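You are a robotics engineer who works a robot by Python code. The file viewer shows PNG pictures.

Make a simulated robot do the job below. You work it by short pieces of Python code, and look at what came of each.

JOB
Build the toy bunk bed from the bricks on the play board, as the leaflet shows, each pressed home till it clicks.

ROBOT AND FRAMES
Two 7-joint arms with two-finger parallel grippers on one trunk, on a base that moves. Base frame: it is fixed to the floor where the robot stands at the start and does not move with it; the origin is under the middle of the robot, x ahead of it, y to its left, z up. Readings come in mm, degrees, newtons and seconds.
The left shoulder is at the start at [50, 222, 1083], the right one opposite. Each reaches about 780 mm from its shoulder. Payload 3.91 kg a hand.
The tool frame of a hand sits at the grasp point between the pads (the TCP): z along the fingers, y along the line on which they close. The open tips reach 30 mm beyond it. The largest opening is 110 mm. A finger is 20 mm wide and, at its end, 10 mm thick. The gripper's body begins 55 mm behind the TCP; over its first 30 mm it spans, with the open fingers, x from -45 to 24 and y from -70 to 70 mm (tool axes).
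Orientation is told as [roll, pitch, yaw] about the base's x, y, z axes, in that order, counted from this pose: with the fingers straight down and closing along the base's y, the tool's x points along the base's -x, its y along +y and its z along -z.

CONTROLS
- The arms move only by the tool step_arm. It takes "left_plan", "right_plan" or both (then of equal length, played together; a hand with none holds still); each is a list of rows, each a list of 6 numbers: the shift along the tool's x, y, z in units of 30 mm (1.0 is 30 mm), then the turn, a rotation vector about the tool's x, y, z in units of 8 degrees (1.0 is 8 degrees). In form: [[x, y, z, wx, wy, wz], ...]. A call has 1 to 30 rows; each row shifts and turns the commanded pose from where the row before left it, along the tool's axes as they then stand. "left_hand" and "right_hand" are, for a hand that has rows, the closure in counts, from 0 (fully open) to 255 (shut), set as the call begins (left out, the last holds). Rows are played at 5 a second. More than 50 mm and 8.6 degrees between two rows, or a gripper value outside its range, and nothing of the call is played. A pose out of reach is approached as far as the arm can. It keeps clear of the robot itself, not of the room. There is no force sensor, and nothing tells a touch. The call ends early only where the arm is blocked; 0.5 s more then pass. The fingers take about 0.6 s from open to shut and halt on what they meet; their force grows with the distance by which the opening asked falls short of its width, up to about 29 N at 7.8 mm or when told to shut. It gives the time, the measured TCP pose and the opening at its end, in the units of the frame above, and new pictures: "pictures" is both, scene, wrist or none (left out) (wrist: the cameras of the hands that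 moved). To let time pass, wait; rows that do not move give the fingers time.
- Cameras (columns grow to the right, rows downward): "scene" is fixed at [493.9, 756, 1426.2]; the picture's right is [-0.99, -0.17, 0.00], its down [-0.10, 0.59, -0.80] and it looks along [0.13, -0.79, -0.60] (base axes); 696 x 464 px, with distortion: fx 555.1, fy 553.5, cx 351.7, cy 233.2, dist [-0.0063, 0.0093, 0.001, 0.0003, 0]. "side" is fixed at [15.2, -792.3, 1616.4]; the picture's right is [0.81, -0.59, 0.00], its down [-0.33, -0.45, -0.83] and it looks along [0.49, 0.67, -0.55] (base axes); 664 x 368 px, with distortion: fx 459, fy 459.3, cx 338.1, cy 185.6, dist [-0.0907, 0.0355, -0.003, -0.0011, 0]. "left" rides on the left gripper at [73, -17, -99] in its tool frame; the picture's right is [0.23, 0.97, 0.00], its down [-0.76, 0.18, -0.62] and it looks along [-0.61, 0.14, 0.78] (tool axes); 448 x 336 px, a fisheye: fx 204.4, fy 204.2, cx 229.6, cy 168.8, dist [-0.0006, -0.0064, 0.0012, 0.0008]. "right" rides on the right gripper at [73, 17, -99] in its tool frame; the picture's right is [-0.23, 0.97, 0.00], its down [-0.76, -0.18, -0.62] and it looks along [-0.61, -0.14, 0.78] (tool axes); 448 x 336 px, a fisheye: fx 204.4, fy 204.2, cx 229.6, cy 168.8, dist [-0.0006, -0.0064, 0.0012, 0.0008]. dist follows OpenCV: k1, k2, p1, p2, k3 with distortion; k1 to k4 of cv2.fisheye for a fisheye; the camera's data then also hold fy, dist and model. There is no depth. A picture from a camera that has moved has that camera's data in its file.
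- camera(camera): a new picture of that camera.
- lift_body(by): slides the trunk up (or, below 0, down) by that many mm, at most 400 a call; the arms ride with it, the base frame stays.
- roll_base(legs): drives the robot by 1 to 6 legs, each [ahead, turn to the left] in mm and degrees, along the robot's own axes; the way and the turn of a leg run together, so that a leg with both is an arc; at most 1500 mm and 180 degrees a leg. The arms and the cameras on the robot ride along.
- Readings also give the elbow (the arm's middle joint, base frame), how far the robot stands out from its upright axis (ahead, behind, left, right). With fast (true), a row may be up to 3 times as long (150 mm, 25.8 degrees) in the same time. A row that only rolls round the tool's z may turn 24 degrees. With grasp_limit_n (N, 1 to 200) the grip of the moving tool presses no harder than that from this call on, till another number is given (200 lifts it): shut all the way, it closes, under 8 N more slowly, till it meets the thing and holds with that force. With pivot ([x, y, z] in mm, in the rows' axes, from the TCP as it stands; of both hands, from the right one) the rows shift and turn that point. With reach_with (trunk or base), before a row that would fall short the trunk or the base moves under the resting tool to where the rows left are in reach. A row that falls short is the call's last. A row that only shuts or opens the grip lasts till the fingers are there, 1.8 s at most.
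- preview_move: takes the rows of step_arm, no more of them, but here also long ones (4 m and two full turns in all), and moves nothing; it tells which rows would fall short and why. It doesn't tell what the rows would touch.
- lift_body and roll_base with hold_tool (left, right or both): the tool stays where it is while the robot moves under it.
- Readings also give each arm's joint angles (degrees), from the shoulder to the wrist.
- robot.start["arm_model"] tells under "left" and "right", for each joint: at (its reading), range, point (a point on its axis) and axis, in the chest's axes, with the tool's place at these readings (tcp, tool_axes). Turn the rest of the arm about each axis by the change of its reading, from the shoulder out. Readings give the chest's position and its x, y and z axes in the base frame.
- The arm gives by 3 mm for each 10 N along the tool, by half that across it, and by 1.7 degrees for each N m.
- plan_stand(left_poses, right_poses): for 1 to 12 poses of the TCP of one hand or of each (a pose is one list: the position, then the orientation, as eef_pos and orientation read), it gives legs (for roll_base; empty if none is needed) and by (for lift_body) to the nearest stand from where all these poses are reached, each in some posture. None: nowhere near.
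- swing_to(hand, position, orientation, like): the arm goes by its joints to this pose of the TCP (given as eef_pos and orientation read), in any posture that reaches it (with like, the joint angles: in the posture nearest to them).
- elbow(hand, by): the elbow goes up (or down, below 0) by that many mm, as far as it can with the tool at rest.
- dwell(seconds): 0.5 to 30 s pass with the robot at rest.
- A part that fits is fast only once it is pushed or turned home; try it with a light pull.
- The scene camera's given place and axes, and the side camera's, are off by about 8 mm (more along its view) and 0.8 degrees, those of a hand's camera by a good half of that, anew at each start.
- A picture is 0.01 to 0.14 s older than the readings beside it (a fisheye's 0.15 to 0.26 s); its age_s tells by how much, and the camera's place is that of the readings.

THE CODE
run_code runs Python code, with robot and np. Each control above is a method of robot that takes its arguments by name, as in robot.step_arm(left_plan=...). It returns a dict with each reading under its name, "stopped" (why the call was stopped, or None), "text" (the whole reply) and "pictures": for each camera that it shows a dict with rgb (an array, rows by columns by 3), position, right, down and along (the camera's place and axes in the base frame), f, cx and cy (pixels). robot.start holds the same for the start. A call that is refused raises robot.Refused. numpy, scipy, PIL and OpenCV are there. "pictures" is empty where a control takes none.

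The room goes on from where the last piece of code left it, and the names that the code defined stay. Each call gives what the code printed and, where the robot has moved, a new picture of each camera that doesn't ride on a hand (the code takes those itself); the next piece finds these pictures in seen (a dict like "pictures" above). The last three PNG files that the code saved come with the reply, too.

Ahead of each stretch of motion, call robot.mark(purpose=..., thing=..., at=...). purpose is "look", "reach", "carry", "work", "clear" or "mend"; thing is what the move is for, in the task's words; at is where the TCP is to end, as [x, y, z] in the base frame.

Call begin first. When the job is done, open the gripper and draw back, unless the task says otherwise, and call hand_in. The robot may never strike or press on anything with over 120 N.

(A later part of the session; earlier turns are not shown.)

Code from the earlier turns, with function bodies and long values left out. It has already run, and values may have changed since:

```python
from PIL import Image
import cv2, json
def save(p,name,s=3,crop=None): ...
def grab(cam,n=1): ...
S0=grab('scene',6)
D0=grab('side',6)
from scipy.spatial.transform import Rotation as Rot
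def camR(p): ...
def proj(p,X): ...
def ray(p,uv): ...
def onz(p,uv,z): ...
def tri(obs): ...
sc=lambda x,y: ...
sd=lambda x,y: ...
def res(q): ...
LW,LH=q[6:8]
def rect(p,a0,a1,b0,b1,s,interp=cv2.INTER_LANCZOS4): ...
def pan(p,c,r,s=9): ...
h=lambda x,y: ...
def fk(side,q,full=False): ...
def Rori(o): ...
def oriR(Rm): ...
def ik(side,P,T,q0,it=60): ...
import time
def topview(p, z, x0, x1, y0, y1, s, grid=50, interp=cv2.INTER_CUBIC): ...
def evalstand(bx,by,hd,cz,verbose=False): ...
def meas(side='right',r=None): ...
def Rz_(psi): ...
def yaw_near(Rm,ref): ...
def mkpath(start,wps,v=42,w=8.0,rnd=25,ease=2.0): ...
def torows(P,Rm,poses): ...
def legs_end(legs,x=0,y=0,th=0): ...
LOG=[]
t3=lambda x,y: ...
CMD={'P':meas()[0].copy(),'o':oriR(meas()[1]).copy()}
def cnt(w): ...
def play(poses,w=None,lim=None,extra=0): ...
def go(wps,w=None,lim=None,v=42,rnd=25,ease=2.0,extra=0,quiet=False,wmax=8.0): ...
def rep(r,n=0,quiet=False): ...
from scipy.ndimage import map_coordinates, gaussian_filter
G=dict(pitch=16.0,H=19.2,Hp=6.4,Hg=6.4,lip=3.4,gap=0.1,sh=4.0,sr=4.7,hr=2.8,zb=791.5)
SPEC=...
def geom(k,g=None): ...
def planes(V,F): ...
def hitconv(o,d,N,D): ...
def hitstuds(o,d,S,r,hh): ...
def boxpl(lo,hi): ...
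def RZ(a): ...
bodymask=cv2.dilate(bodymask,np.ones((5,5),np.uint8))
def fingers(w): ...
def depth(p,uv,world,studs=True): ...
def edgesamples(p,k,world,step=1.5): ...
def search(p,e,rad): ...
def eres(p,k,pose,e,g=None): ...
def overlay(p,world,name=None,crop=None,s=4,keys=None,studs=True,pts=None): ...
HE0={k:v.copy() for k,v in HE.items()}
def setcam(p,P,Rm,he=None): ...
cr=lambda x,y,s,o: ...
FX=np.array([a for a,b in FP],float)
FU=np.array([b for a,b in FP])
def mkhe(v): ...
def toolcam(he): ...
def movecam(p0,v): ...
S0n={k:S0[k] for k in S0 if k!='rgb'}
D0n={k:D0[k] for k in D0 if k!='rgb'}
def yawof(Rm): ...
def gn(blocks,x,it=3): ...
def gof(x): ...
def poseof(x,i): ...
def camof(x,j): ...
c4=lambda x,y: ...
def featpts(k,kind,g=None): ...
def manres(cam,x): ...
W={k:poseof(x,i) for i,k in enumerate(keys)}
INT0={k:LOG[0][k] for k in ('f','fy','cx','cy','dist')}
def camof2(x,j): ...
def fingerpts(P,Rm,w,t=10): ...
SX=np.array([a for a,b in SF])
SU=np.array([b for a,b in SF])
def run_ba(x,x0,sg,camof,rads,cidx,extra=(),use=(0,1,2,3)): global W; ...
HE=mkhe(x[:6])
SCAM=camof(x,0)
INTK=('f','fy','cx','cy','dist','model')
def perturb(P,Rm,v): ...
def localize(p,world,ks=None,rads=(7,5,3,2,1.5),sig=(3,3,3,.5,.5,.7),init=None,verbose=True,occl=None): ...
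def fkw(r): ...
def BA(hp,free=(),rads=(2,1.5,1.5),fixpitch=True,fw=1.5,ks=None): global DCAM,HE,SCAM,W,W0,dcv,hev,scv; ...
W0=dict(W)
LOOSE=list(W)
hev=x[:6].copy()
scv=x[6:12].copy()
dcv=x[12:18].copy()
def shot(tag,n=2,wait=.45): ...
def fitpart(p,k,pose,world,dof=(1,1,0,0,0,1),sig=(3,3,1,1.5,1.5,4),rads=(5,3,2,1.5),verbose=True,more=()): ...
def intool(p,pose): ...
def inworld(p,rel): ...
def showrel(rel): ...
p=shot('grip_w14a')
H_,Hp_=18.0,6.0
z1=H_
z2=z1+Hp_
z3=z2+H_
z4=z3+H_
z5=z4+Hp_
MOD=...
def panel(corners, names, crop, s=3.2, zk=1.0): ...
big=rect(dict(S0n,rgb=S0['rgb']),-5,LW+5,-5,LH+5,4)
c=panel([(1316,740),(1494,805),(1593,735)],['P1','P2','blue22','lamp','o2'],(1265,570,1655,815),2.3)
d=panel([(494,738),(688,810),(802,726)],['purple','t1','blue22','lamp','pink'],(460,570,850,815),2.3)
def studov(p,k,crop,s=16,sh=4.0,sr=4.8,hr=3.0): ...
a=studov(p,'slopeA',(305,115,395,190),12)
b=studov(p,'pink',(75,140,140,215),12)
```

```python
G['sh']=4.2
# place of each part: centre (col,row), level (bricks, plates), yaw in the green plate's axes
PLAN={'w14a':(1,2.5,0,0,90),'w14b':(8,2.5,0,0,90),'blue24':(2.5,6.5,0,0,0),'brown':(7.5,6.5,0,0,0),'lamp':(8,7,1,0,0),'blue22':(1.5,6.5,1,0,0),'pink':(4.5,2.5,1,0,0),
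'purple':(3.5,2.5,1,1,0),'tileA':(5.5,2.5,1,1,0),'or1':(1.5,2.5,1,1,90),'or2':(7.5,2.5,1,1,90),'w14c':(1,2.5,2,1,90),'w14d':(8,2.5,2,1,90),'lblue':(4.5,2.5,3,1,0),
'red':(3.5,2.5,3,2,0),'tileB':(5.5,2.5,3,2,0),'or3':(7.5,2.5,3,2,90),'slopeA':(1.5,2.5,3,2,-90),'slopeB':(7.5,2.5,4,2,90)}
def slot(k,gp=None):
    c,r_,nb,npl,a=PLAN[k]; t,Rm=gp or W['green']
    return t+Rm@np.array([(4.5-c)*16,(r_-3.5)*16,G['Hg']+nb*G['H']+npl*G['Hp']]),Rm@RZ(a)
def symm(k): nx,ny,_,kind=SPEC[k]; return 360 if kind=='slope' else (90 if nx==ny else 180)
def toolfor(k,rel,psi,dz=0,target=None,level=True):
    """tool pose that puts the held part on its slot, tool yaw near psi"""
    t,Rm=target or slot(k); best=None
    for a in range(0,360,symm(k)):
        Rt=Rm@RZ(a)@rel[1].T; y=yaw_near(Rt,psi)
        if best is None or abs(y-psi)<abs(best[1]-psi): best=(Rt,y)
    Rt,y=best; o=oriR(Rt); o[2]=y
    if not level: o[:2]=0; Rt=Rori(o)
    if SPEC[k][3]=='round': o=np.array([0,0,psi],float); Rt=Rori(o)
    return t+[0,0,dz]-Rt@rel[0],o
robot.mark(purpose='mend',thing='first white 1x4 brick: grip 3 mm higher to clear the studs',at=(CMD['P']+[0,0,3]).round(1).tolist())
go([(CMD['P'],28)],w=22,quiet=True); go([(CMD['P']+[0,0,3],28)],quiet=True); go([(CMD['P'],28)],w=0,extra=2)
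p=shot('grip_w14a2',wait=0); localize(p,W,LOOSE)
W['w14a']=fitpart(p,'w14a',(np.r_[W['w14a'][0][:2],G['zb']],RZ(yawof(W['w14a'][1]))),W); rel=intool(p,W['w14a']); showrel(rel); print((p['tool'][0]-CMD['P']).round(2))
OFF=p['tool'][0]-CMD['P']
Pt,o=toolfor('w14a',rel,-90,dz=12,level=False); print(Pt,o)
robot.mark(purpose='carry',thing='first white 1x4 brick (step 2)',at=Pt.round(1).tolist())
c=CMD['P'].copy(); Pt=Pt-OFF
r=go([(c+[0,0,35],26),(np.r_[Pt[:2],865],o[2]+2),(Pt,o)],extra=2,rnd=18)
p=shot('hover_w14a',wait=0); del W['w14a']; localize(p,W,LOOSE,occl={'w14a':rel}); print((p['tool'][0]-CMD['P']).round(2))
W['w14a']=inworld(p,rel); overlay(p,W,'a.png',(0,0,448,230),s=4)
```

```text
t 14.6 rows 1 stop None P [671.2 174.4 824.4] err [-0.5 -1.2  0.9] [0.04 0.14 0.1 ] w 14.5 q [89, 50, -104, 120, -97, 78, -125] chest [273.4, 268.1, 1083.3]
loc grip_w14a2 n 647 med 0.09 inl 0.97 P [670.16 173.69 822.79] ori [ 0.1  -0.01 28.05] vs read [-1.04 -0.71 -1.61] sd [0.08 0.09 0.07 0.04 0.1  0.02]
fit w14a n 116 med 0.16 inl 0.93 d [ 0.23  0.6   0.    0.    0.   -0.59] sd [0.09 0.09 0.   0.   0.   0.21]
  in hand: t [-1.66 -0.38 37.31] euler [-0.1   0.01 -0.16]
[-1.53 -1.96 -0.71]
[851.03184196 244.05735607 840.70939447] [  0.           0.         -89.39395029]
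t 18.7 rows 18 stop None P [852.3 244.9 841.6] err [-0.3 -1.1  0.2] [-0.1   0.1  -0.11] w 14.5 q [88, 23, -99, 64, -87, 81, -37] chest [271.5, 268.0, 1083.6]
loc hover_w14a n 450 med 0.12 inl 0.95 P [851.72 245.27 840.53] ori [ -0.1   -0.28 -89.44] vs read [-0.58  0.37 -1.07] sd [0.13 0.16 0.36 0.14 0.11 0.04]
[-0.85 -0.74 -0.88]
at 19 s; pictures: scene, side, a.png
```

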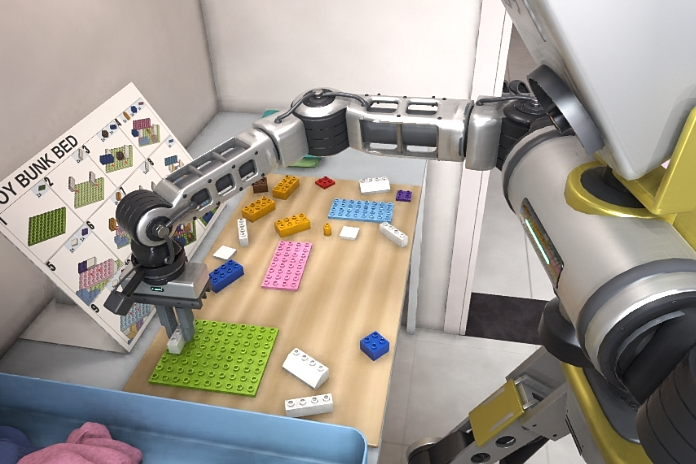

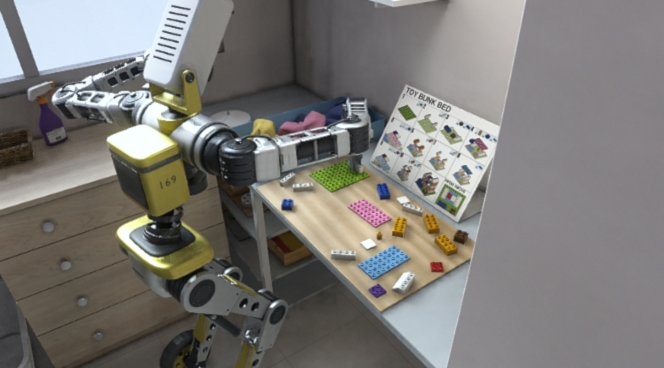

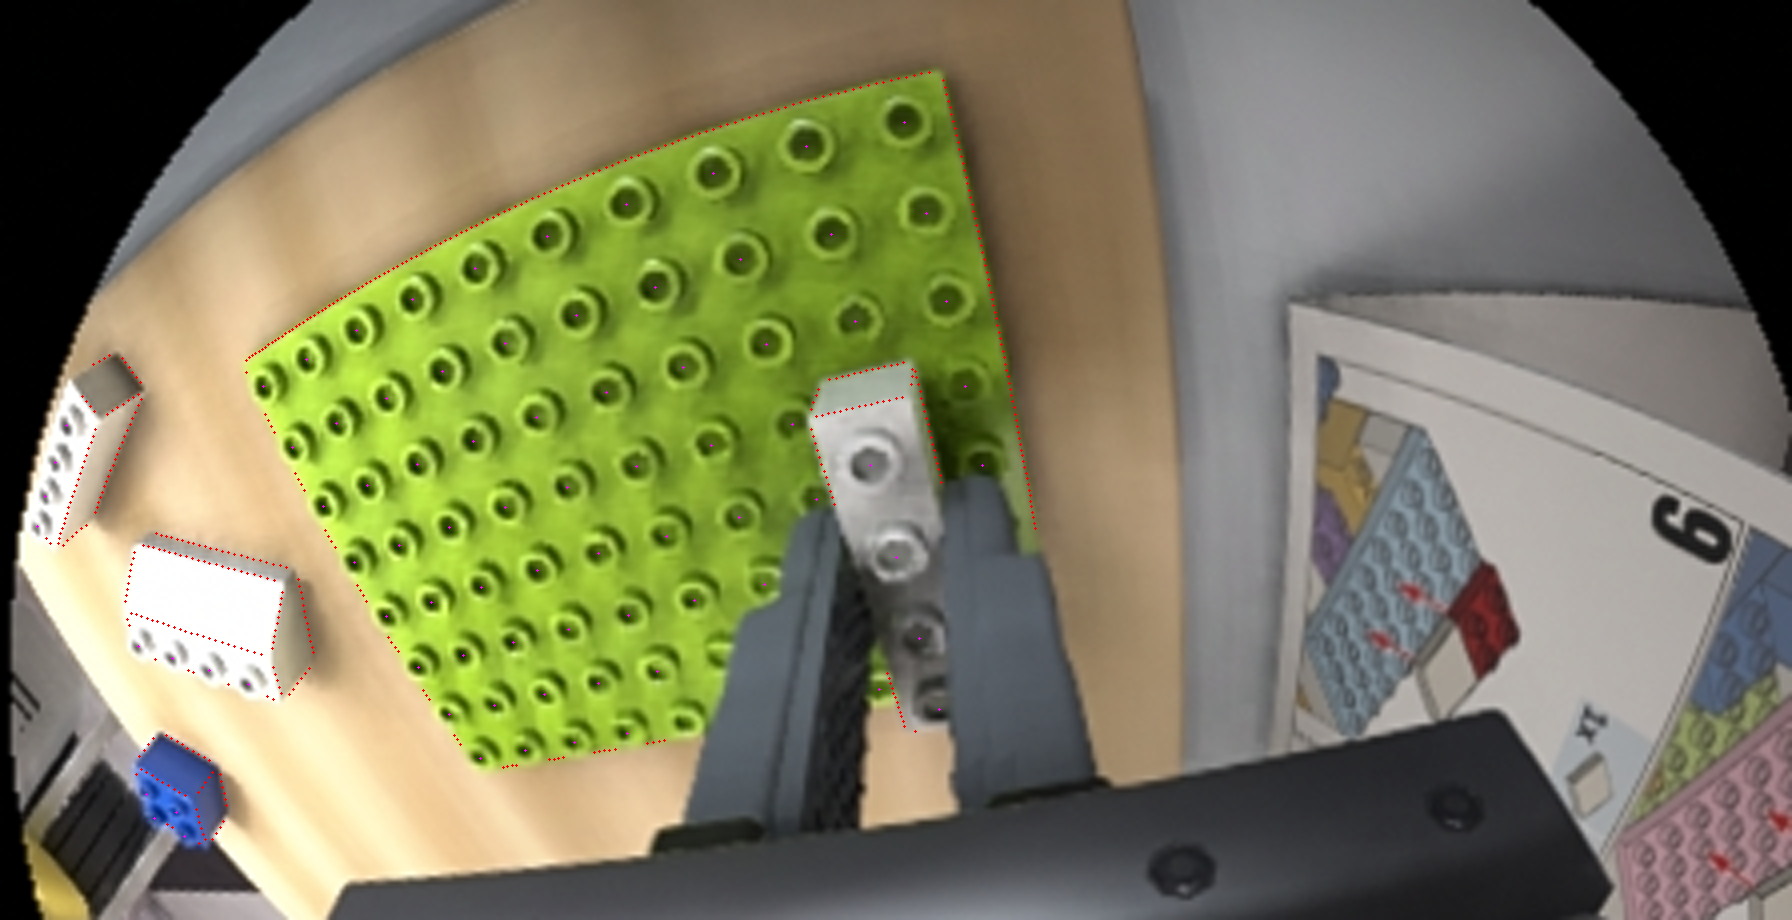

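```python
NR=8; _an=(np.arange(NR)+.5)*2*np.pi/NR; RC=np.c_[np.cos(_an),np.sin(_an),0*_an]; RT=np.c_[-np.sin(_an),np.cos(_an),0*_an]
_gc={}
geom0=geom
def geom(k,g=None):
    g=g or G; key=(SPEC[k],)+tuple(g[q] for q in ('pitch','H','Hp','Hg','lip','gap'))
    if key not in _gc:
        if len(_gc)>3000: _gc.clear()
        _gc[key]=geom0(k,g)
    return _gc[key]
def allv(k,g=None):
    g=g or G; V,F,S=geom(k,g)
    return np.vstack([V,(S[:,None]+RC[None]*g['hr']+[0,0,g['sh']]).reshape(-1,3)])
def ringsamples(p,k,world):
    t,Rm=world[k]; V,F,S=geom(k)
    if len(S)==0 or p['model']!='fisheye': return None
    X=allv(k)[len(V):]@Rm.T+t; uv=proj(p,X); Cc=np.repeat(proj(p,(S+[0,0,G['sh']])@Rm.T+t),NR,0)
    rr=np.linalg.norm(uv-Cc,axis=1).reshape(-1,NR); ok=np.repeat(rr.min(1)>1.7,NR)
    tv=proj(p,X+.2*np.tile(RT,(len(S),1))@Rm.T)-uv; tv/=np.linalg.norm(tv,axis=1)[:,None]; nv=np.c_[-tv[:,1],tv[:,0]]
    nv*=np.sign(((uv-Cc)*nv).sum(1))[:,None]
    ok&=(uv[:,0]>4)&(uv[:,0]<443)&(uv[:,1]>4)&(uv[:,1]<331)
    ok&=bodymask[np.clip(uv[:,1].round().astype(int),0,335),np.clip(uv[:,0].round().astype(int),0,447)]==0
    if not ok.any(): return None
    dist=np.linalg.norm(X-p['position'],axis=1); me=list(world).index(k); ii=np.where(ok)[0]
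    for off in (0,2.5):
        T,who=depth(p,uv[ii]+off*nv[ii],world); ok[ii]&=~((T<dist[ii]-3)&(who!=me)&(who!=100+me))
    ok=np.repeat(ok.reshape(-1,NR).all(1),NR)
    if not ok.any(): return None
    ia=len(V)+np.where(ok)[0]
    e=dict(ia=ia,ib=ia,fr=np.zeros(len(ia)),sil=np.zeros(len(ia),bool),uv=uv[ok],nv=nv[ok],tv=tv[ok])
    if 'fl' not in p: p['fl']=p['rgb'].astype(np.float32)
    s=np.arange(-2.5,2.51,.25); q=(e['uv'][:,None]+s[None,:,None]*e['nv'][:,None]).astype(np.float32)
    pr=cv2.remap(p['fl'],q[...,0],q[...,1],cv2.INTER_CUBIC).mean(2); g=np.gradient(gaussian_filter(pr,(0,1.5),mode='nearest'),.25,axis=1)
    pk=np.zeros_like(g,bool); pk[:,1:-1]=(g[:,1:-1]>=g[:,:-2])&(g[:,1:-1]>g[:,2:])&(g[:,1:-1]>0); pk[:,np.abs(s)>1.6]=False
    i=np.where(pk,g,0).argmax(1); n=np.arange(len(i)); i1=np.clip(i,1,len(s)-2); a,b,c=g[n,i1-1],g[n,i1],g[n,i1+1]
    dd=s[i1]+.125*(a-c)/np.minimum(a-2*b+c,-1e-6); w=np.where(pk[n,i],np.clip((b-3)/12,0,1),0)
    w=w.reshape(-1,NR); w=np.minimum(w,np.roll(w,NR//2,1)).ravel()*.8
    e.update(obs=e['uv']+dd[:,None]*e['nv'],g=b,w=w,d=dd); return e
def observe(p,k,world,rad,step=1.5):
    es=[]; e=edgesamples(p,k,world,step)
    if e is not None: es.append(search(p,e,rad))
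    if rad<=2:
        e=ringsamples(p,k,world)
        if e is not None: es.append(e)
    if not es: return None
    return {q:np.concatenate([e[q] for e in es]) for q in es[0]}
def epts(k,pose,e,g=None):
    V=allv(k,g); return (V[e['ia']]+(V[e['ib']]-V[e['ia']])*e['fr'][:,None])@pose[1].T+pose[0]
def eres(p,k,pose,e,g=None): return ((proj(p,epts(k,pose,e,g))-e['obs'])*e['nv']).sum(1)*e['w']
import inspect
def localize(p,world,ks=None,rads=(6,4,2.5,2,1.5),sig=(2,2,2,.3,.3,.5),init=None,verbose=True,occl=None):
    P0,R0_=init or (p['Pm'],p['R']); v=np.zeros(6); sig=np.array(sig,float); base={k:p[k] for k in INTK}
    for rad in rads:
        setcam(p,*perturb(P0,R0_,v)); wd=dict(world)
        for k,rl in (occl or {}).items(): wd[k]=inworld(p,rl)
        X=[];O=[];N=[];Wt=[]
        for k in ks or world:
            if k in (occl or {}): continue
            e=observe(p,k,wd,rad)
            if e is None: continue
            X.append(epts(k,wd[k],e));O.append(e['obs']);N.append(e['nv']);Wt.append(e['w'])
        X,O,N,Wt=map(np.concatenate,(X,O,N,Wt))
        f=lambda v:((proj(setcam(base,*perturb(P0,R0_,v)),X)-O)*N).sum(1)*Wt/.8
        v,A=gn([(f,list(range(6)),max(rad/3,.5)),(lambda v:v/sig,list(range(6)),None)],v,4)
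    P,Rm=perturb(P0,R0_,v); setcam(p,P,Rm); r=f(v)[Wt>.3]*.8
    if verbose: print('loc',p['tag'],'n',len(r),'med',np.median(np.abs(r)).round(2),'inl',(np.abs(r)<.5).mean().round(2),'P',P.round(2),'ori',oriR(Rm).round(2),'vs cmd',(P-p['cmd'][0]).round(2) if 'cmd' in p else '','sd',np.sqrt(np.diag(np.linalg.inv(A)))[:3].round(2))
    return P,Rm
def fitpart(p,k,pose,world,dof=(1,1,0,0,0,1),sig=(3,3,1,1.5,1.5,4),rads=(5,3,2,1.5),verbose=True,more=()):
    t0,R0_=pose; v=np.zeros(6); sg=np.array(sig,float)*np.where(np.array(dof)>0,1,1e-3); c=np.array([0,0,G[SPEC[k][2]]/2])
    def ps(v):
        Rm=R0_@Rot.from_rotvec(np.radians(v[3:])).as_matrix(); return t0+R0_@(v[:3]+c)-Rm@c,Rm
    for rad in rads:
        wd=dict(world); wd[k]=ps(v); bl=[(lambda v:v/sg,list(range(6)),None)]; ws=[]
        for q in (p,)+tuple(more):
            e=observe(q,k,wd,rad,1.0)
            if e is None: continue
            ws.append(e['w']); bl.append(((lambda v,q=q,e=e:eres(q,k,ps(v),e)/.8),list(range(6)),max(rad/3,.5)))
        v,A=gn(bl,v,4)
    r=np.concatenate([f(v) for f,_,_ in bl[1:]])[np.concatenate(ws)>.3]*.8
    if verbose: print('fit',k,'n',len(r),'med',np.median(np.abs(r)).round(2),'inl',(np.abs(r)<.5).mean().round(2),'d',v.round(2),'sd',np.sqrt(np.diag(np.linalg.inv(A))).round(2))
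    return ps(v)
def BA(hp,free=(),rads=(2,1.5,1.5),fixpitch=True,fw=2.0,intr=False):
    global W,HE,hev,SCAM,DCAM,W0,scv,dcv,inv_
    ks=list(W0); nh=len(hp); gk=['pitch','H','Hp','Hg','lip','gap','zb','sh','hr']; o=31; ob=o+6*nh
    def v0(p):
        Rm2=camR(p).T@HE['R']; P2=p['position']-Rm2@HE['t']
        return np.r_[P2-p['Pm'],np.degrees(Rot.from_matrix(Rm2@p['R'].T).as_rotvec())]
    x=np.r_[hev,scv,dcv,[G[k] for k in gk],inv_,np.concatenate([v0(p) for p in hp]),np.concatenate([[W0[k][0][0],W0[k][0][1],yawof(W0[k][1])] for k in ks])]
    x0=x.copy(); x0[:18]=0; x0[27:ob]=0; x0[18]=16
    sg=np.r_[[5]*3,[.45]*3,([14]*3+[.8]*3)*2,.003 if fixpitch else .5,1,1,1,1,.1,20,1,1,([2,1.5,1.5,.5] if intr else [1e-3]*4),np.concatenate([([10]*3+[1]*3) if j in free else ([.6]*3+[.12]*3) for j in range(nh)]),[100]*(3*len(ks))]
    def gof(x): g=dict(G); g.update(zip(gk,x[18:27])); return g
    def poseof(x,i): v=x[ob+3*i:ob+3*i+3]; return np.array([v[0],v[1],x[24]]),RZ(v[2])
    def camof(x,j):
        if j==0: return movecam(S0n,x[6:12])
        if j==1: return movecam(D0n,x[12:18])
        p=hp[j-2]; return setcam(mkint(x[27:31]),*perturb(p['Pm'],p['R'],x[o+6*(j-2):o+6*(j-1)]),mkhe(x[:6]))
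    cidx=[list(range(6,12)),list(range(12,18))]+[list(range(6))+list(range(27,31))+list(range(o+6*j,o+6*j+6)) for j in range(nh)]
    pics=[S0,D0]+list(hp)
    for rad in rads:
        G.update(gof(x)); W0={k:poseof(x,i) for i,k in enumerate(ks)}
        bl=[(lambda x:(x-x0)/sg,list(range(len(x))),None),(lambda x:((proj(camof(x,0),SX)-SU)/1.5).ravel(),list(range(6,12)),None),(lambda x:((proj(setcam(mkint(x[27:31]),np.zeros(3),np.eye(3),mkhe(x[:6])),FX)-FU)/fw).ravel(),list(range(6))+list(range(27,31)),None)]
        for j,p in enumerate(pics):
            p.update(camof(x,j)); loose=p.get('loose',ks); wd=dict(p.get('world',{})); wd.update({k:W0[k] for k in loose})
            for k,rl in p.get('held',{}).items(): wd[k]=inworld(p,rl)
            for i,k in enumerate(ks):
                if k not in loose: continue
                e=observe(p,k,wd,rad)
                if e is None: continue
                bl.append(((lambda x,j=j,i=i,k=k,e=e:eres(camof(x,j),k,poseof(x,i),e,gof(x))/.6),cidx[j]+list(range(18,27))+[ob+3*i,ob+3*i+1,ob+3*i+2],rad/3))
        x,A=gn(bl,x,2)
    rr=np.concatenate([f(x) for f,_,_ in bl[3:]])*.6
    G.update(gof(x)); W0={k:poseof(x,i) for i,k in enumerate(ks)}; hev=x[:6].copy(); scv=x[6:12].copy(); dcv=x[12:18].copy(); inv_=x[27:31].copy(); HE=mkhe(hev); SCAM=camof(x,0); DCAM=camof(x,1)
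    for j,p in enumerate(pics): p.update(camof(x,j))
    for k in LOOSE: W[k]=W0[k]
    sd_=np.sqrt(np.diag(np.linalg.inv(A)))
    print(len(rr),np.median(np.abs(rr)).round(3),'he',hev.round(2),'+-',sd_[:6].round(2),'\n g',dict(zip(gk,x[18:27].round(2).tolist())),'int',inv_.round(2),sd_[27:31].round(2))
    for j,p in enumerate(hp): print(' ',p['tag'],x[o+6*j:o+6*j+6].round(2),'vs cmd',(p['tool'][0]-p['cmd'][0]).round(2) if 'cmd' in p else '')
def mkint(v): return dict(f=INT0['f']+v[0],fy=INT0['fy']+v[0],cx=INT0['cx']+v[1],cy=INT0['cy']+v[2],dist=INT0['dist']+[v[3]/100,0,0,0],model='fisheye')
inv_=np.zeros(4)
LOG[-1]['held']={'w14a':rel}
t0=time.time(); BA(LOG,free=(1,2),intr=True); print(time.time()-t0)
```

```text
6963 0.106 he [-5.69  0.37  4.12  0.27 -0.14 -0.27] +- [0.49 0.52 0.85 0.15 0.11 0.18] 
 g {'pitch': 16.0, 'H': 18.42, 'Hp': 5.92, 'Hg': 5.89, 'lip': 6.37, 'gap': 0.19, 'zb': 786.53, 'sh': 4.28, 'hr': 2.73} int [-0.09 -0.76  0.58 -0.1 ] [0.38 0.6  0.36 0.1 ]
  stand [-0.46  0.06  0.35  0.    0.03  0.04] vs cmd 
  pre_w14a [-0.62  2.28  6.11 -0.03  0.06 -0.43] vs cmd 
  at_w14a [ 0.79  0.72  1.88 -0.04  0.04 -0.02] vs cmd [-1.28 -0.85  3.05]
  grip_w14a [ 0.55  0.09 -0.79 -0.   -0.   -0.05] vs cmd [-1.11 -1.83  0.99]
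  grip_w14a2 [ 0.08 -0.21 -0.25  0.02 -0.01 -0.04] vs cmd [-1.33 -1.23  0.57]
  hover_w14a [-0.13 -0.12  0.91 -0.02  0.05  0.07] vs cmd [-0.3  -0.3   0.22]
11.052270650863647
at 19 s; pictures: none, as the robot has not moved
```

```python
_shot=shot
def shot(tag,n=2,wait=0,held=None):
    p=_shot(tag,n,0); p.update(mkint(inv_))
    if held: p['held']=dict(held)
    return p
BUILT=['green']; LOOSE.remove('green') if False else None
def refrel(p,k,rel,verbose=True,sig=(1,1,.3,.3,.4,1)):
    wd={q:W[q] for q in W if q!=k}
    return intool(p,fitpart(p,k,inworld(p,rel),wd,dof=(1,)*6,sig=sig,rads=(2.5,2,1.5),verbose=verbose))
def offslot(k,pose,target=None):
    t,Rm=target or slot(k); d=W['green'][1].T@(pose[0]-t)
    e=Rot.from_matrix(W['green'][1].T@pose[1]@Rm.T@W['green'][1]).as_euler('xyz',degrees=True); s=symm(k); e[2]=(e[2]+s/2)%s-s/2
    return np.r_[d,e].round(2)
def corr(p,k,rel,dz,level=False):
    Pt,o=toolfor(k,rel,CMD['o'][2],dz,level=True); P,Rm=p['tool']
    dR=Rori(o)@Rm.T; oc=oriR(dR@Rori(p['cmd'][1])); oc[2]+=360*round((CMD['o'][2]-oc[2])/360)
    if not level:
        oc[:2]=p['cmd'][1][:2]; Rn=Rori(oc)@Rori(p['cmd'][1]).T@Rm; Pt=slot(k)[0]+[0,0,dz]-Rn@rel[0]
    return p['cmd'][0]+Pt-P,oc
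pg=LOG[-2]; rel=intool(pg,fitpart(pg,'w14a',(np.r_[inworld(pg,rel)[0][:2],G['zb']],RZ(yawof(inworld(pg,rel)[1]))),{q:W[q] for q in LOOSE},rads=(2,1.5))); showrel(rel)
p=LOG[-1]; localize(p,{q:W[q] for q in LOOSE},['green'],occl={'w14a':rel},init=p['tool'],rads=(2,1.5))
rel=refrel(p,'w14a',rel); showrel(rel); print(offslot('w14a',inworld(p,rel)))
Pc,oc=corr(p,'w14a',rel,0); print(Pc,oc)
robot.mark(purpose='carry',thing='first white 1x4 brick (step 2)',at=Pc.round(1).tolist())
go([(Pc+[0,0,7],oc),(Pc,oc)],v=4,rnd=2,ease=1,extra=2)
p=shot('set_w14a',held={'w14a':rel}); localize(p,{q:W[q] for q in LOOSE},['green'],occl={'w14a':rel})
rel2=refrel(p,'w14a',rel,sig=(1,1,1,1,1,1)); showrel(rel2); print(offslot('w14a',inworld(p,rel2)))
W['w14a']=inworld(p,rel2); overlay(p,W,'a.png',(150,60,330,220),s=7)
overlay(p['scene'],W,'b.png',(140,290,230,380),s=10,keys=['green','w14a'])
```

```text
fit w14a n 125 med 0.17 inl 0.94 d [ 0.25 -0.14  0.    0.    0.   -0.02] sd [0.09 0.09 0.   0.   0.   0.21]
  in hand: t [-1.91 -0.53 37.53] euler [-0.12 -0.08 -0.18]
loc hover_w14a n 679 med 0.1 inl 0.98 P [852.21 245.7  841.73] ori [ -0.1   -0.11 -89.45] vs cmd [-0.35 -0.31  0.32] sd [0.12 0.14 0.24]
fit w14a n 135 med 0.15 inl 0.94 d [-0.15  0.03  0.07  0.14  0.12  0.07] sd [0.13 0.1  0.28 0.26 0.31 0.23]
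  in hand: t [-1.74 -0.47 37.46] euler [ 0.02  0.04 -0.11]
[ 0.62  1.07 11.86  0.07 -0.07 -0.05]
[851.94842964 244.93947389 829.55847708] [  0.          0.        -89.3450405]
t 20.0 rows 4 stop None P [852.1 244.  834.5] err [ 0.2 -0.9  4.9] [-0.3  -0.2  -0.15] w 14.5 q [88, 23, -99, 64, -88, 80, -37] chest [270.5, 267.3, 1084.2]
loc set_w14a n 699 med 0.09 inl 0.98 P [851.68 245.63 834.72] ori [  0.28  -0.23 -89.33] vs cmd [-0.27  0.69  5.17] sd [0.1  0.12 0.22]
fit w14a n 150 med 0.13 inl 0.94 d [ 0.05 -0.05 -0.08  0.51  0.05  0.  ] sd [0.2  0.13 0.58 0.41 0.41 0.22]
  in hand: t [-1.78 -0.44 37.55] euler [ 0.53  0.09 -0.1 ]
[0.37 0.88 4.77 0.15 0.81 0.07]
at 20 s; pictures: scene, side, a.png, b.png
```

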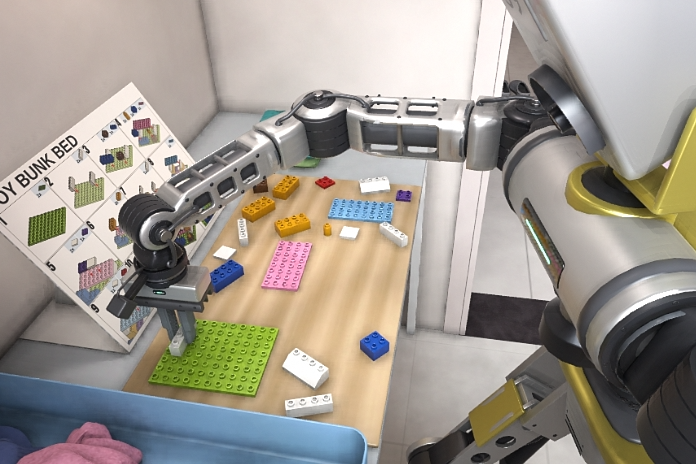

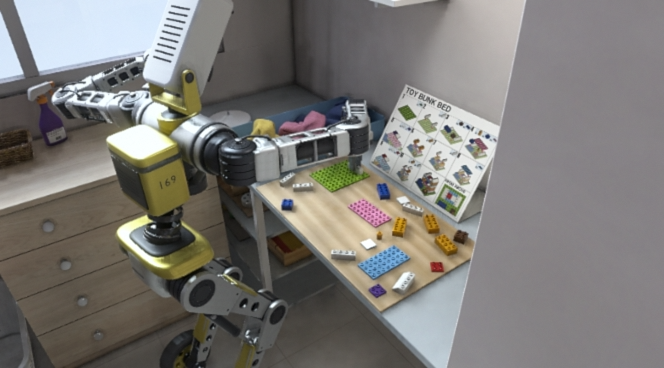

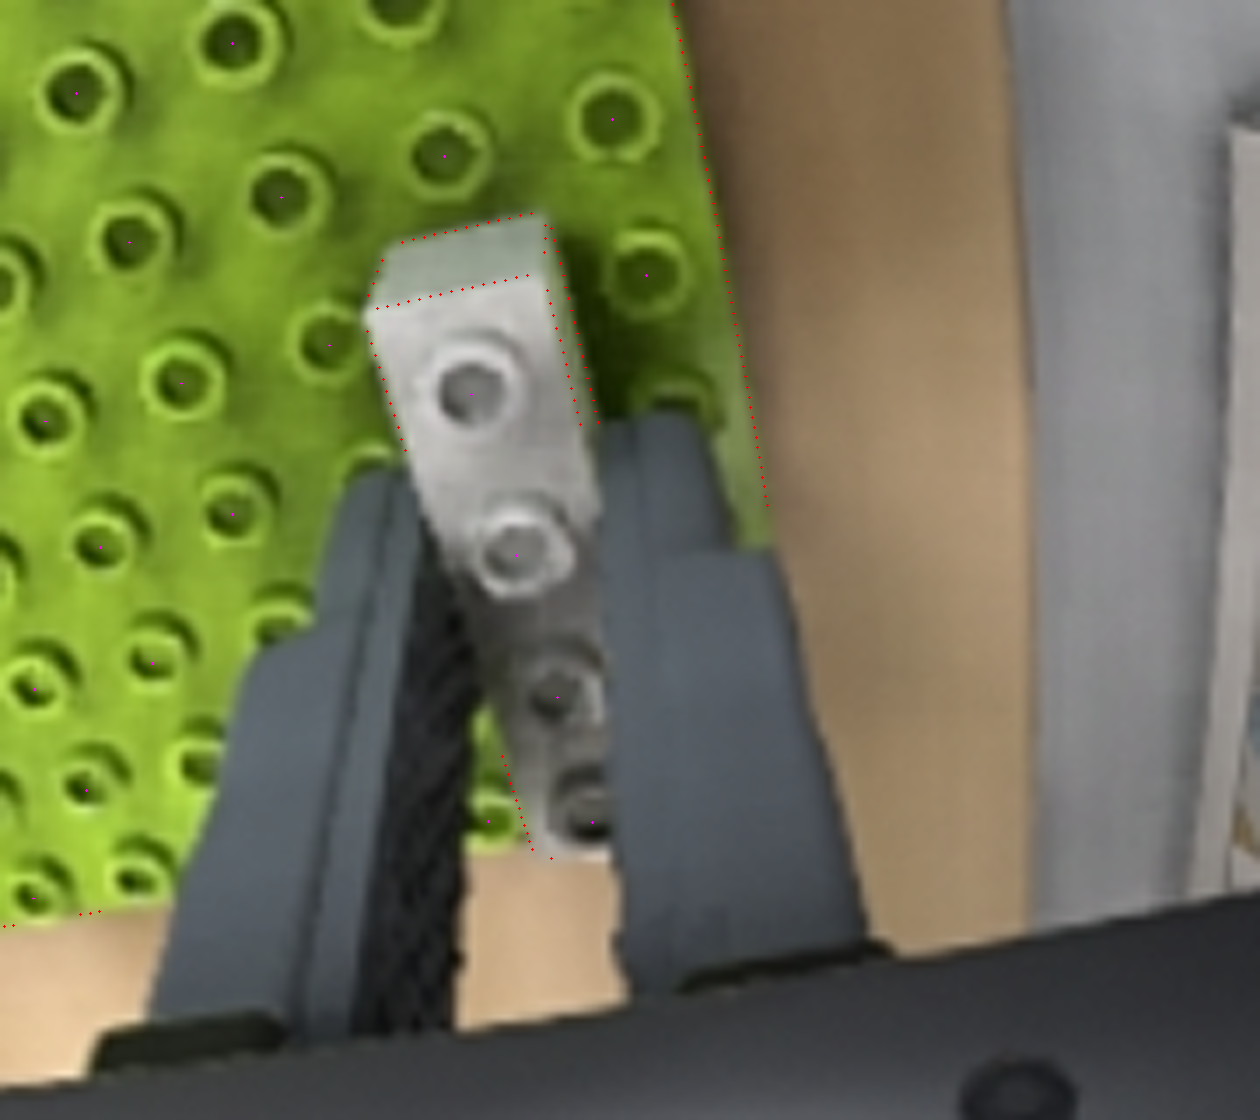

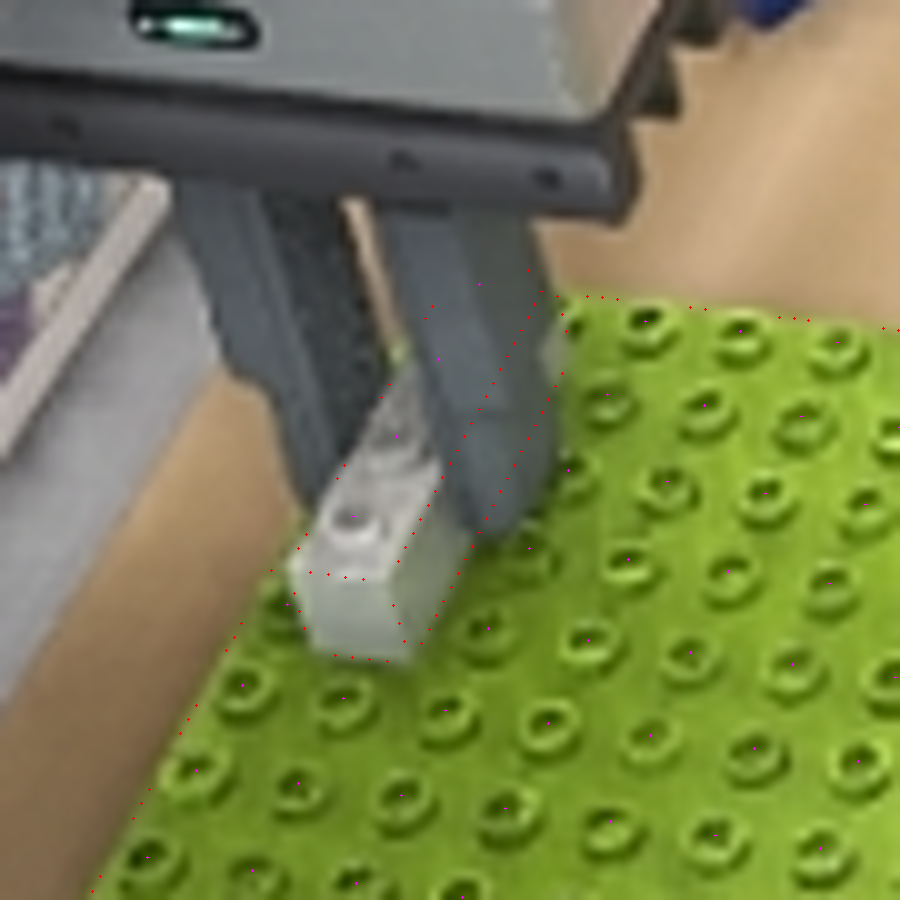

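```python
def check(k,rel,tag,ks=None,ov=True,sig=(1,1,1,1,1,1)):
    p=shot(tag,held={k:rel}); wd={q:W[q] for q in W if q!=k}
    localize(p,wd,ks or BUILT,occl={k:rel})
    r2=refrel(p,k,rel,sig=sig); showrel(r2); W[k]=inworld(p,r2); print('  OFF SLOT',offslot(k,W[k]))
    if ov: overlay(p,W,'a.png',(120,40,350,220),s=6)
    return p,r2
robot.mark(purpose='work',thing='first white 1x4 brick: press home',at=(CMD['P']+[-.4,-1.4,2.5]).round(1).tolist())
go([(CMD['P']+[-.4,-1.4,2.5],CMD['o'])],extra=2)
p,r2=check('w14a',rel,'slide_w14a')
```

```text
t 20.7 rows 1 stop None P [851.9 243.6 834.6] err [0.4 0.1 2.5] [-0.1  -0.1   0.15] w 14.5 q [88, 24, -99, 64, -88, 80, -37] chest [271.0, 267.4, 1084.1]
loc slide_w14a n 699 med 0.1 inl 0.98 P [851.66 245.54 834.75] ori [  0.17  -0.17 -89.19] vs cmd [0.11 2.01 2.69] sd [0.11 0.12 0.22]
fit w14a n 150 med 0.12 inl 0.96 d [ 0.03 -0.05 -0.05  0.48  0.07  0.03] sd [0.2  0.13 0.58 0.42 0.41 0.21]
  in hand: t [-1.76 -0.44 37.51] euler [ 0.51  0.11 -0.07]
  OFF SLOT [0.29 0.86 4.82 0.05 0.67 0.25]
at 21 s; pictures: scene, side, a.png
```

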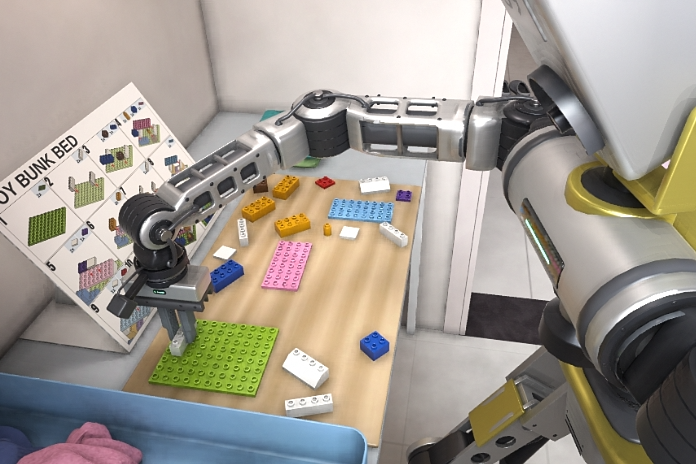

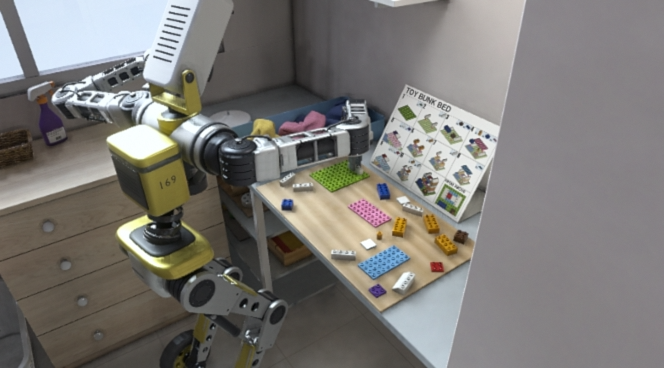

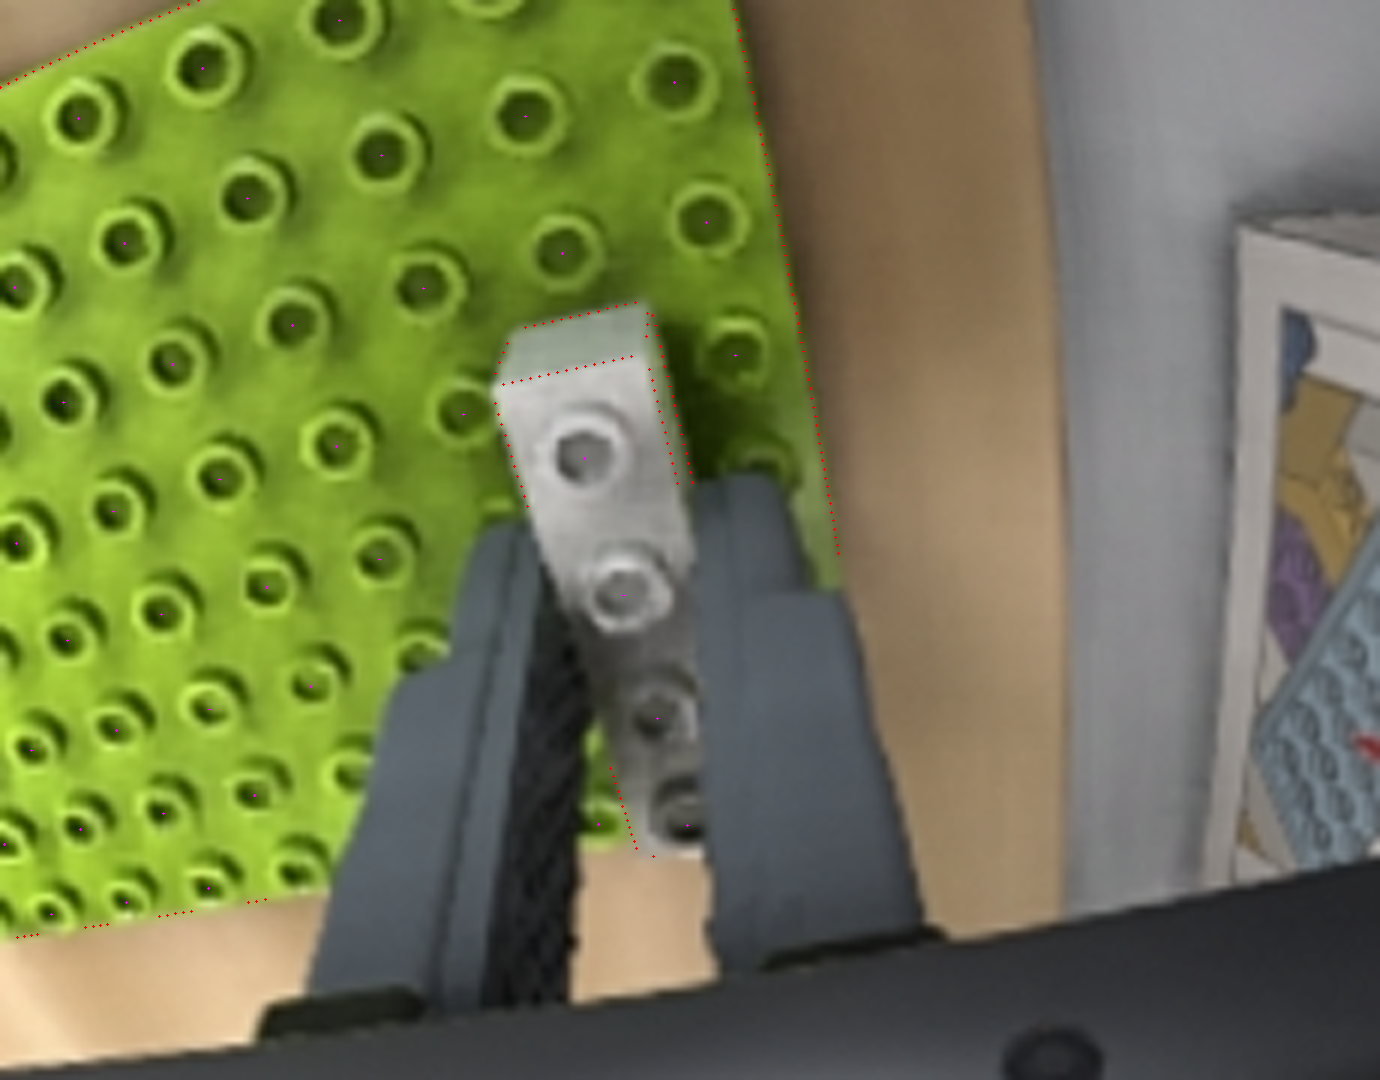

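```python
for q in LOG[-3:]:
    wd={k:W[k] for k in LOOSE}; q2=dict(q)
    localize(q2,wd,['slopeA','w14b','blue22'],occl={'w14a':rel},init=q['tool'],rads=(2,1.5),sig=(2,2,.1,.02,.02,.1))
    print('   green-based',q['tool'][0].round(2),'reading',q['P'],'camrep',(q['pos_rep']-q['R']@HE0['t']).round(1),'cmd',q['cmd'][0].round(1))
for q in LOG[-3:]:
    s_=dict(q['scene']); s_['mask']=np.zeros(s_['rgb'].shape[:2],np.uint8); s_['mask'][:360,:215]=1
    fitpart(s_,'green',W['green'],{'green':W['green']},rads=(2,1.5))
```

```text
loc hover_w14a n 211 med 0.13 inl 0.92 P [852.13 245.51 841.74] ori [ -0.1   -0.11 -89.47] vs cmd [-0.43 -0.51  0.33] sd [0.27 0.33 0.1 ]
   green-based [852.21 245.7  841.73] reading [852.3 244.9 841.6] camrep [852.5 246.8 839.9] cmd [852.6 246.  841.4]
loc set_w14a n 198 med 0.13 inl 0.88 P [851.65 245.37 834.72] ori [  0.28  -0.23 -89.35] vs cmd [-0.3   0.43  5.16] sd [0.28 0.32 0.1 ]
   green-based [851.68 245.63 834.72] reading [852.1 244.  834.5] camrep [850.8 246.  835.3] cmd [851.9 244.9 829.6]
loc slide_w14a n 199 med 0.14 inl 0.89 P [851.5  245.19 834.75] ori [  0.17  -0.17 -89.21] vs cmd [-0.05  1.65  2.69] sd [0.28 0.32 0.1 ]
   green-based [851.66 245.54 834.75] reading [851.9 243.6 834.6] camrep [850.7 245.8 835.2] cmd [851.5 243.5 832.1]
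fit green n 310 med 0.07 inl 1.0 d [-0.85  0.33 -0.    0.    0.   -0.02] sd [0.15 0.09 0.   0.   0.   0.11]
fit green n 310 med 0.08 inl 1.0 d [-0.1  -0.06  0.   -0.   -0.   -0.08] sd [0.15 0.1  0.   0.   0.   0.11]
fit green n 308 med 0.08 inl 1.0 d [-0.22 -0.23  0.    0.   -0.   -0.1 ] sd [0.15 0.1  0.   0.   0.   0.11]
at 21 s; pictures: none, as the robot has not moved
```

```python
robot.mark(purpose='mend',thing='first white 1x4 brick: ease it off the studs and line it up',at=(Pc+[0,0,6.5]).round(1).tolist())
go([(Pc+[0,0,6.5],oc)],extra=2)
p,r2=check('w14a',rel,'free_w14a',ov=False)
```

```text
t 21.4 rows 1 stop None P [850.6 244.3 836.8] err [-1.3 -0.6  0.7] [-0.2   0.1  -0.06] w 14.5 q [88, 24, -99, 65, -87, 81, -37] chest [272.2, 268.8, 1084.2]
loc free_w14a n 700 med 0.1 inl 0.97 P [851.12 245.11 836.49] ori [ -0.01  -0.07 -89.29] vs cmd [-0.83  0.17  0.43] sd [0.11 0.12 0.23]
fit w14a n 158 med 0.13 inl 0.92 d [-0.01 -0.05  0.04  0.47 -0.01 -0.  ] sd [0.2  0.12 0.53 0.41 0.42 0.23]
  in hand: t [-1.73 -0.44 37.43] euler [ 0.5   0.03 -0.11]
  OFF SLOT [-0.38  0.53  6.65  0.04  0.49  0.11]
at 21 s; pictures: scene, side
```

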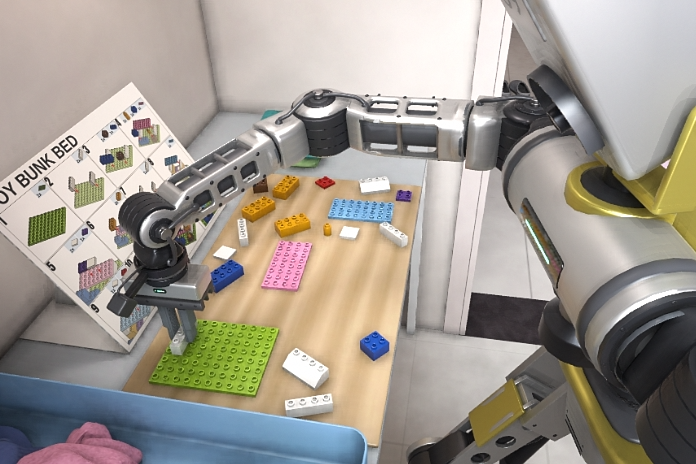

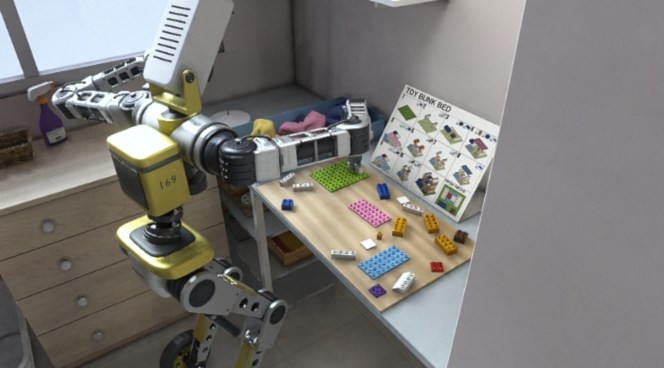

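```python
Pc,oc=corr(p,'w14a',r2,0); print(Pc,oc)
robot.mark(purpose='work',thing='first white 1x4 brick: press home',at=Pc.round(1).tolist())
poses=[(Pc+[0,0,dz],Rori(oc)) for dz in (6,5,3.5,1.5,-1,-4,-6)]
r,_,_=play(poses,extra=2); CMD['P']=Pc+[0,0,-6]; CMD['o']=oc; rep(r)
p,r2=check('w14a',rel,'press_w14a')
```

```text
[852.34113607 244.41095223 829.41107114] [  0.           0.         -89.45345294]
t 23.3 rows 0 stop None P [852.4 244.2 831.3] err [ 0.1 -0.2  7.9] [-0.2   0.1   0.05] w 14.5 q [87, 23, -99, 63, -88, 80, -38] chest [270.5, 267.9, 1083.9]
loc press_w14a n 701 med 0.1 inl 0.97 P [851.67 244.71 830.59] ori [  0.04  -0.12 -89.44] vs cmd [-0.67  0.3   7.17] sd [0.1  0.11 0.22]
fit w14a n 134 med 0.14 inl 0.96 d [ 0.01 -0.1   0.08  0.24  0.09 -0.05] sd [0.22 0.14 0.64 0.5  0.41 0.23]
  in hand: t [-1.74 -0.53 37.38] euler [ 0.27  0.13 -0.16]
  OFF SLOT [ 0.11  0.08  0.79 -0.01  0.3  -0.09]
at 23 s; pictures: scene, side, a.png
```

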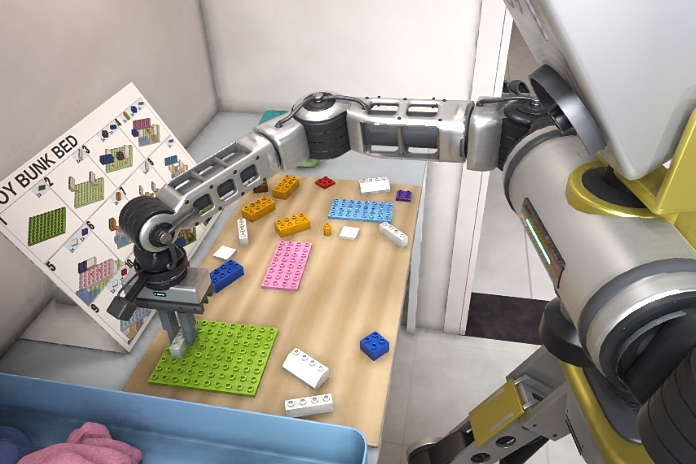

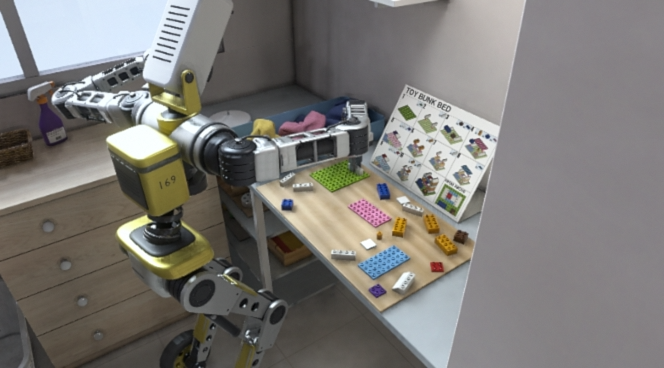

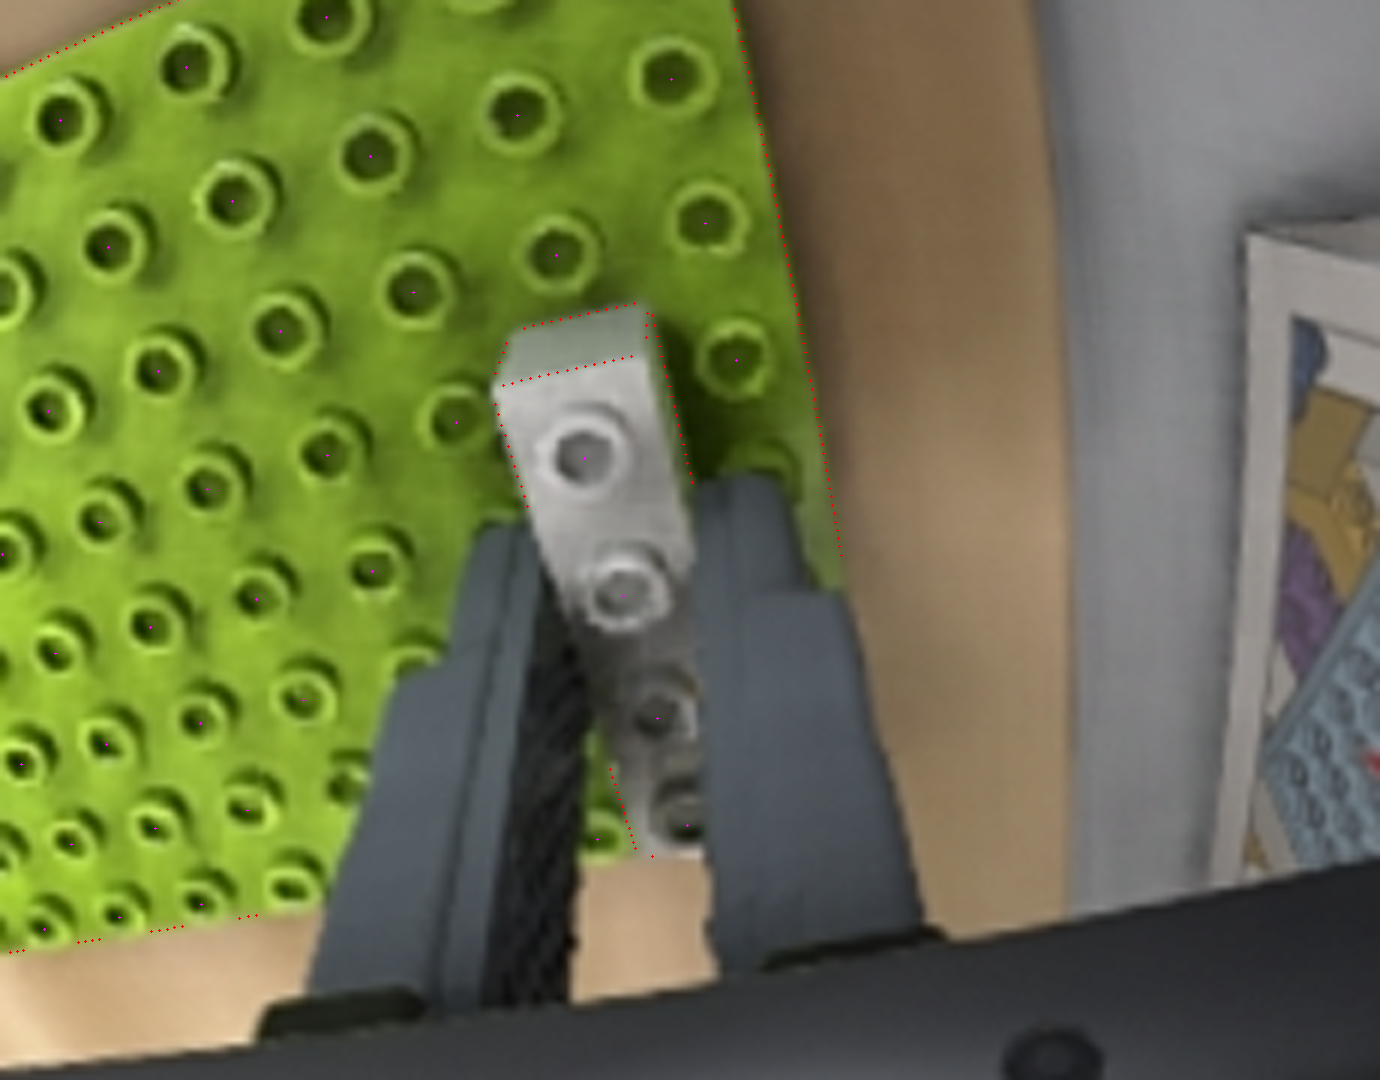

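```python
go([(Pc+[0,0,-11],oc)],v=3,ease=0.01,extra=2)
p,r2=check('w14a',rel,'press2_w14a',ov=False)
```

```text
t 24.2 rows 2 stop None P [852.4 244.2 831.3] err [ 0.1 -0.2 12.9] [-0.2  -0.   -0.05] w 14.5 q [87, 23, -99, 63, -88, 80, -38] chest [270.5, 268.3, 1084.4]
loc press2_w14a n 701 med 0.1 inl 0.98 P [851.66 244.7  830.54] ori [  0.08  -0.11 -89.48] vs cmd [-0.68  0.29 12.13] sd [0.1  0.11 0.21]
fit w14a n 132 med 0.14 inl 0.96 d [ 0.01 -0.12  0.16  0.12  0.1  -0.04] sd [0.22 0.13 0.6  0.5  0.4  0.22]
  in hand: t [-1.73 -0.57 37.31] euler [ 0.14  0.14 -0.15]
  OFF SLOT [ 0.08  0.09  0.82 -0.03  0.22 -0.11]
at 24 s; pictures: scene, side
```

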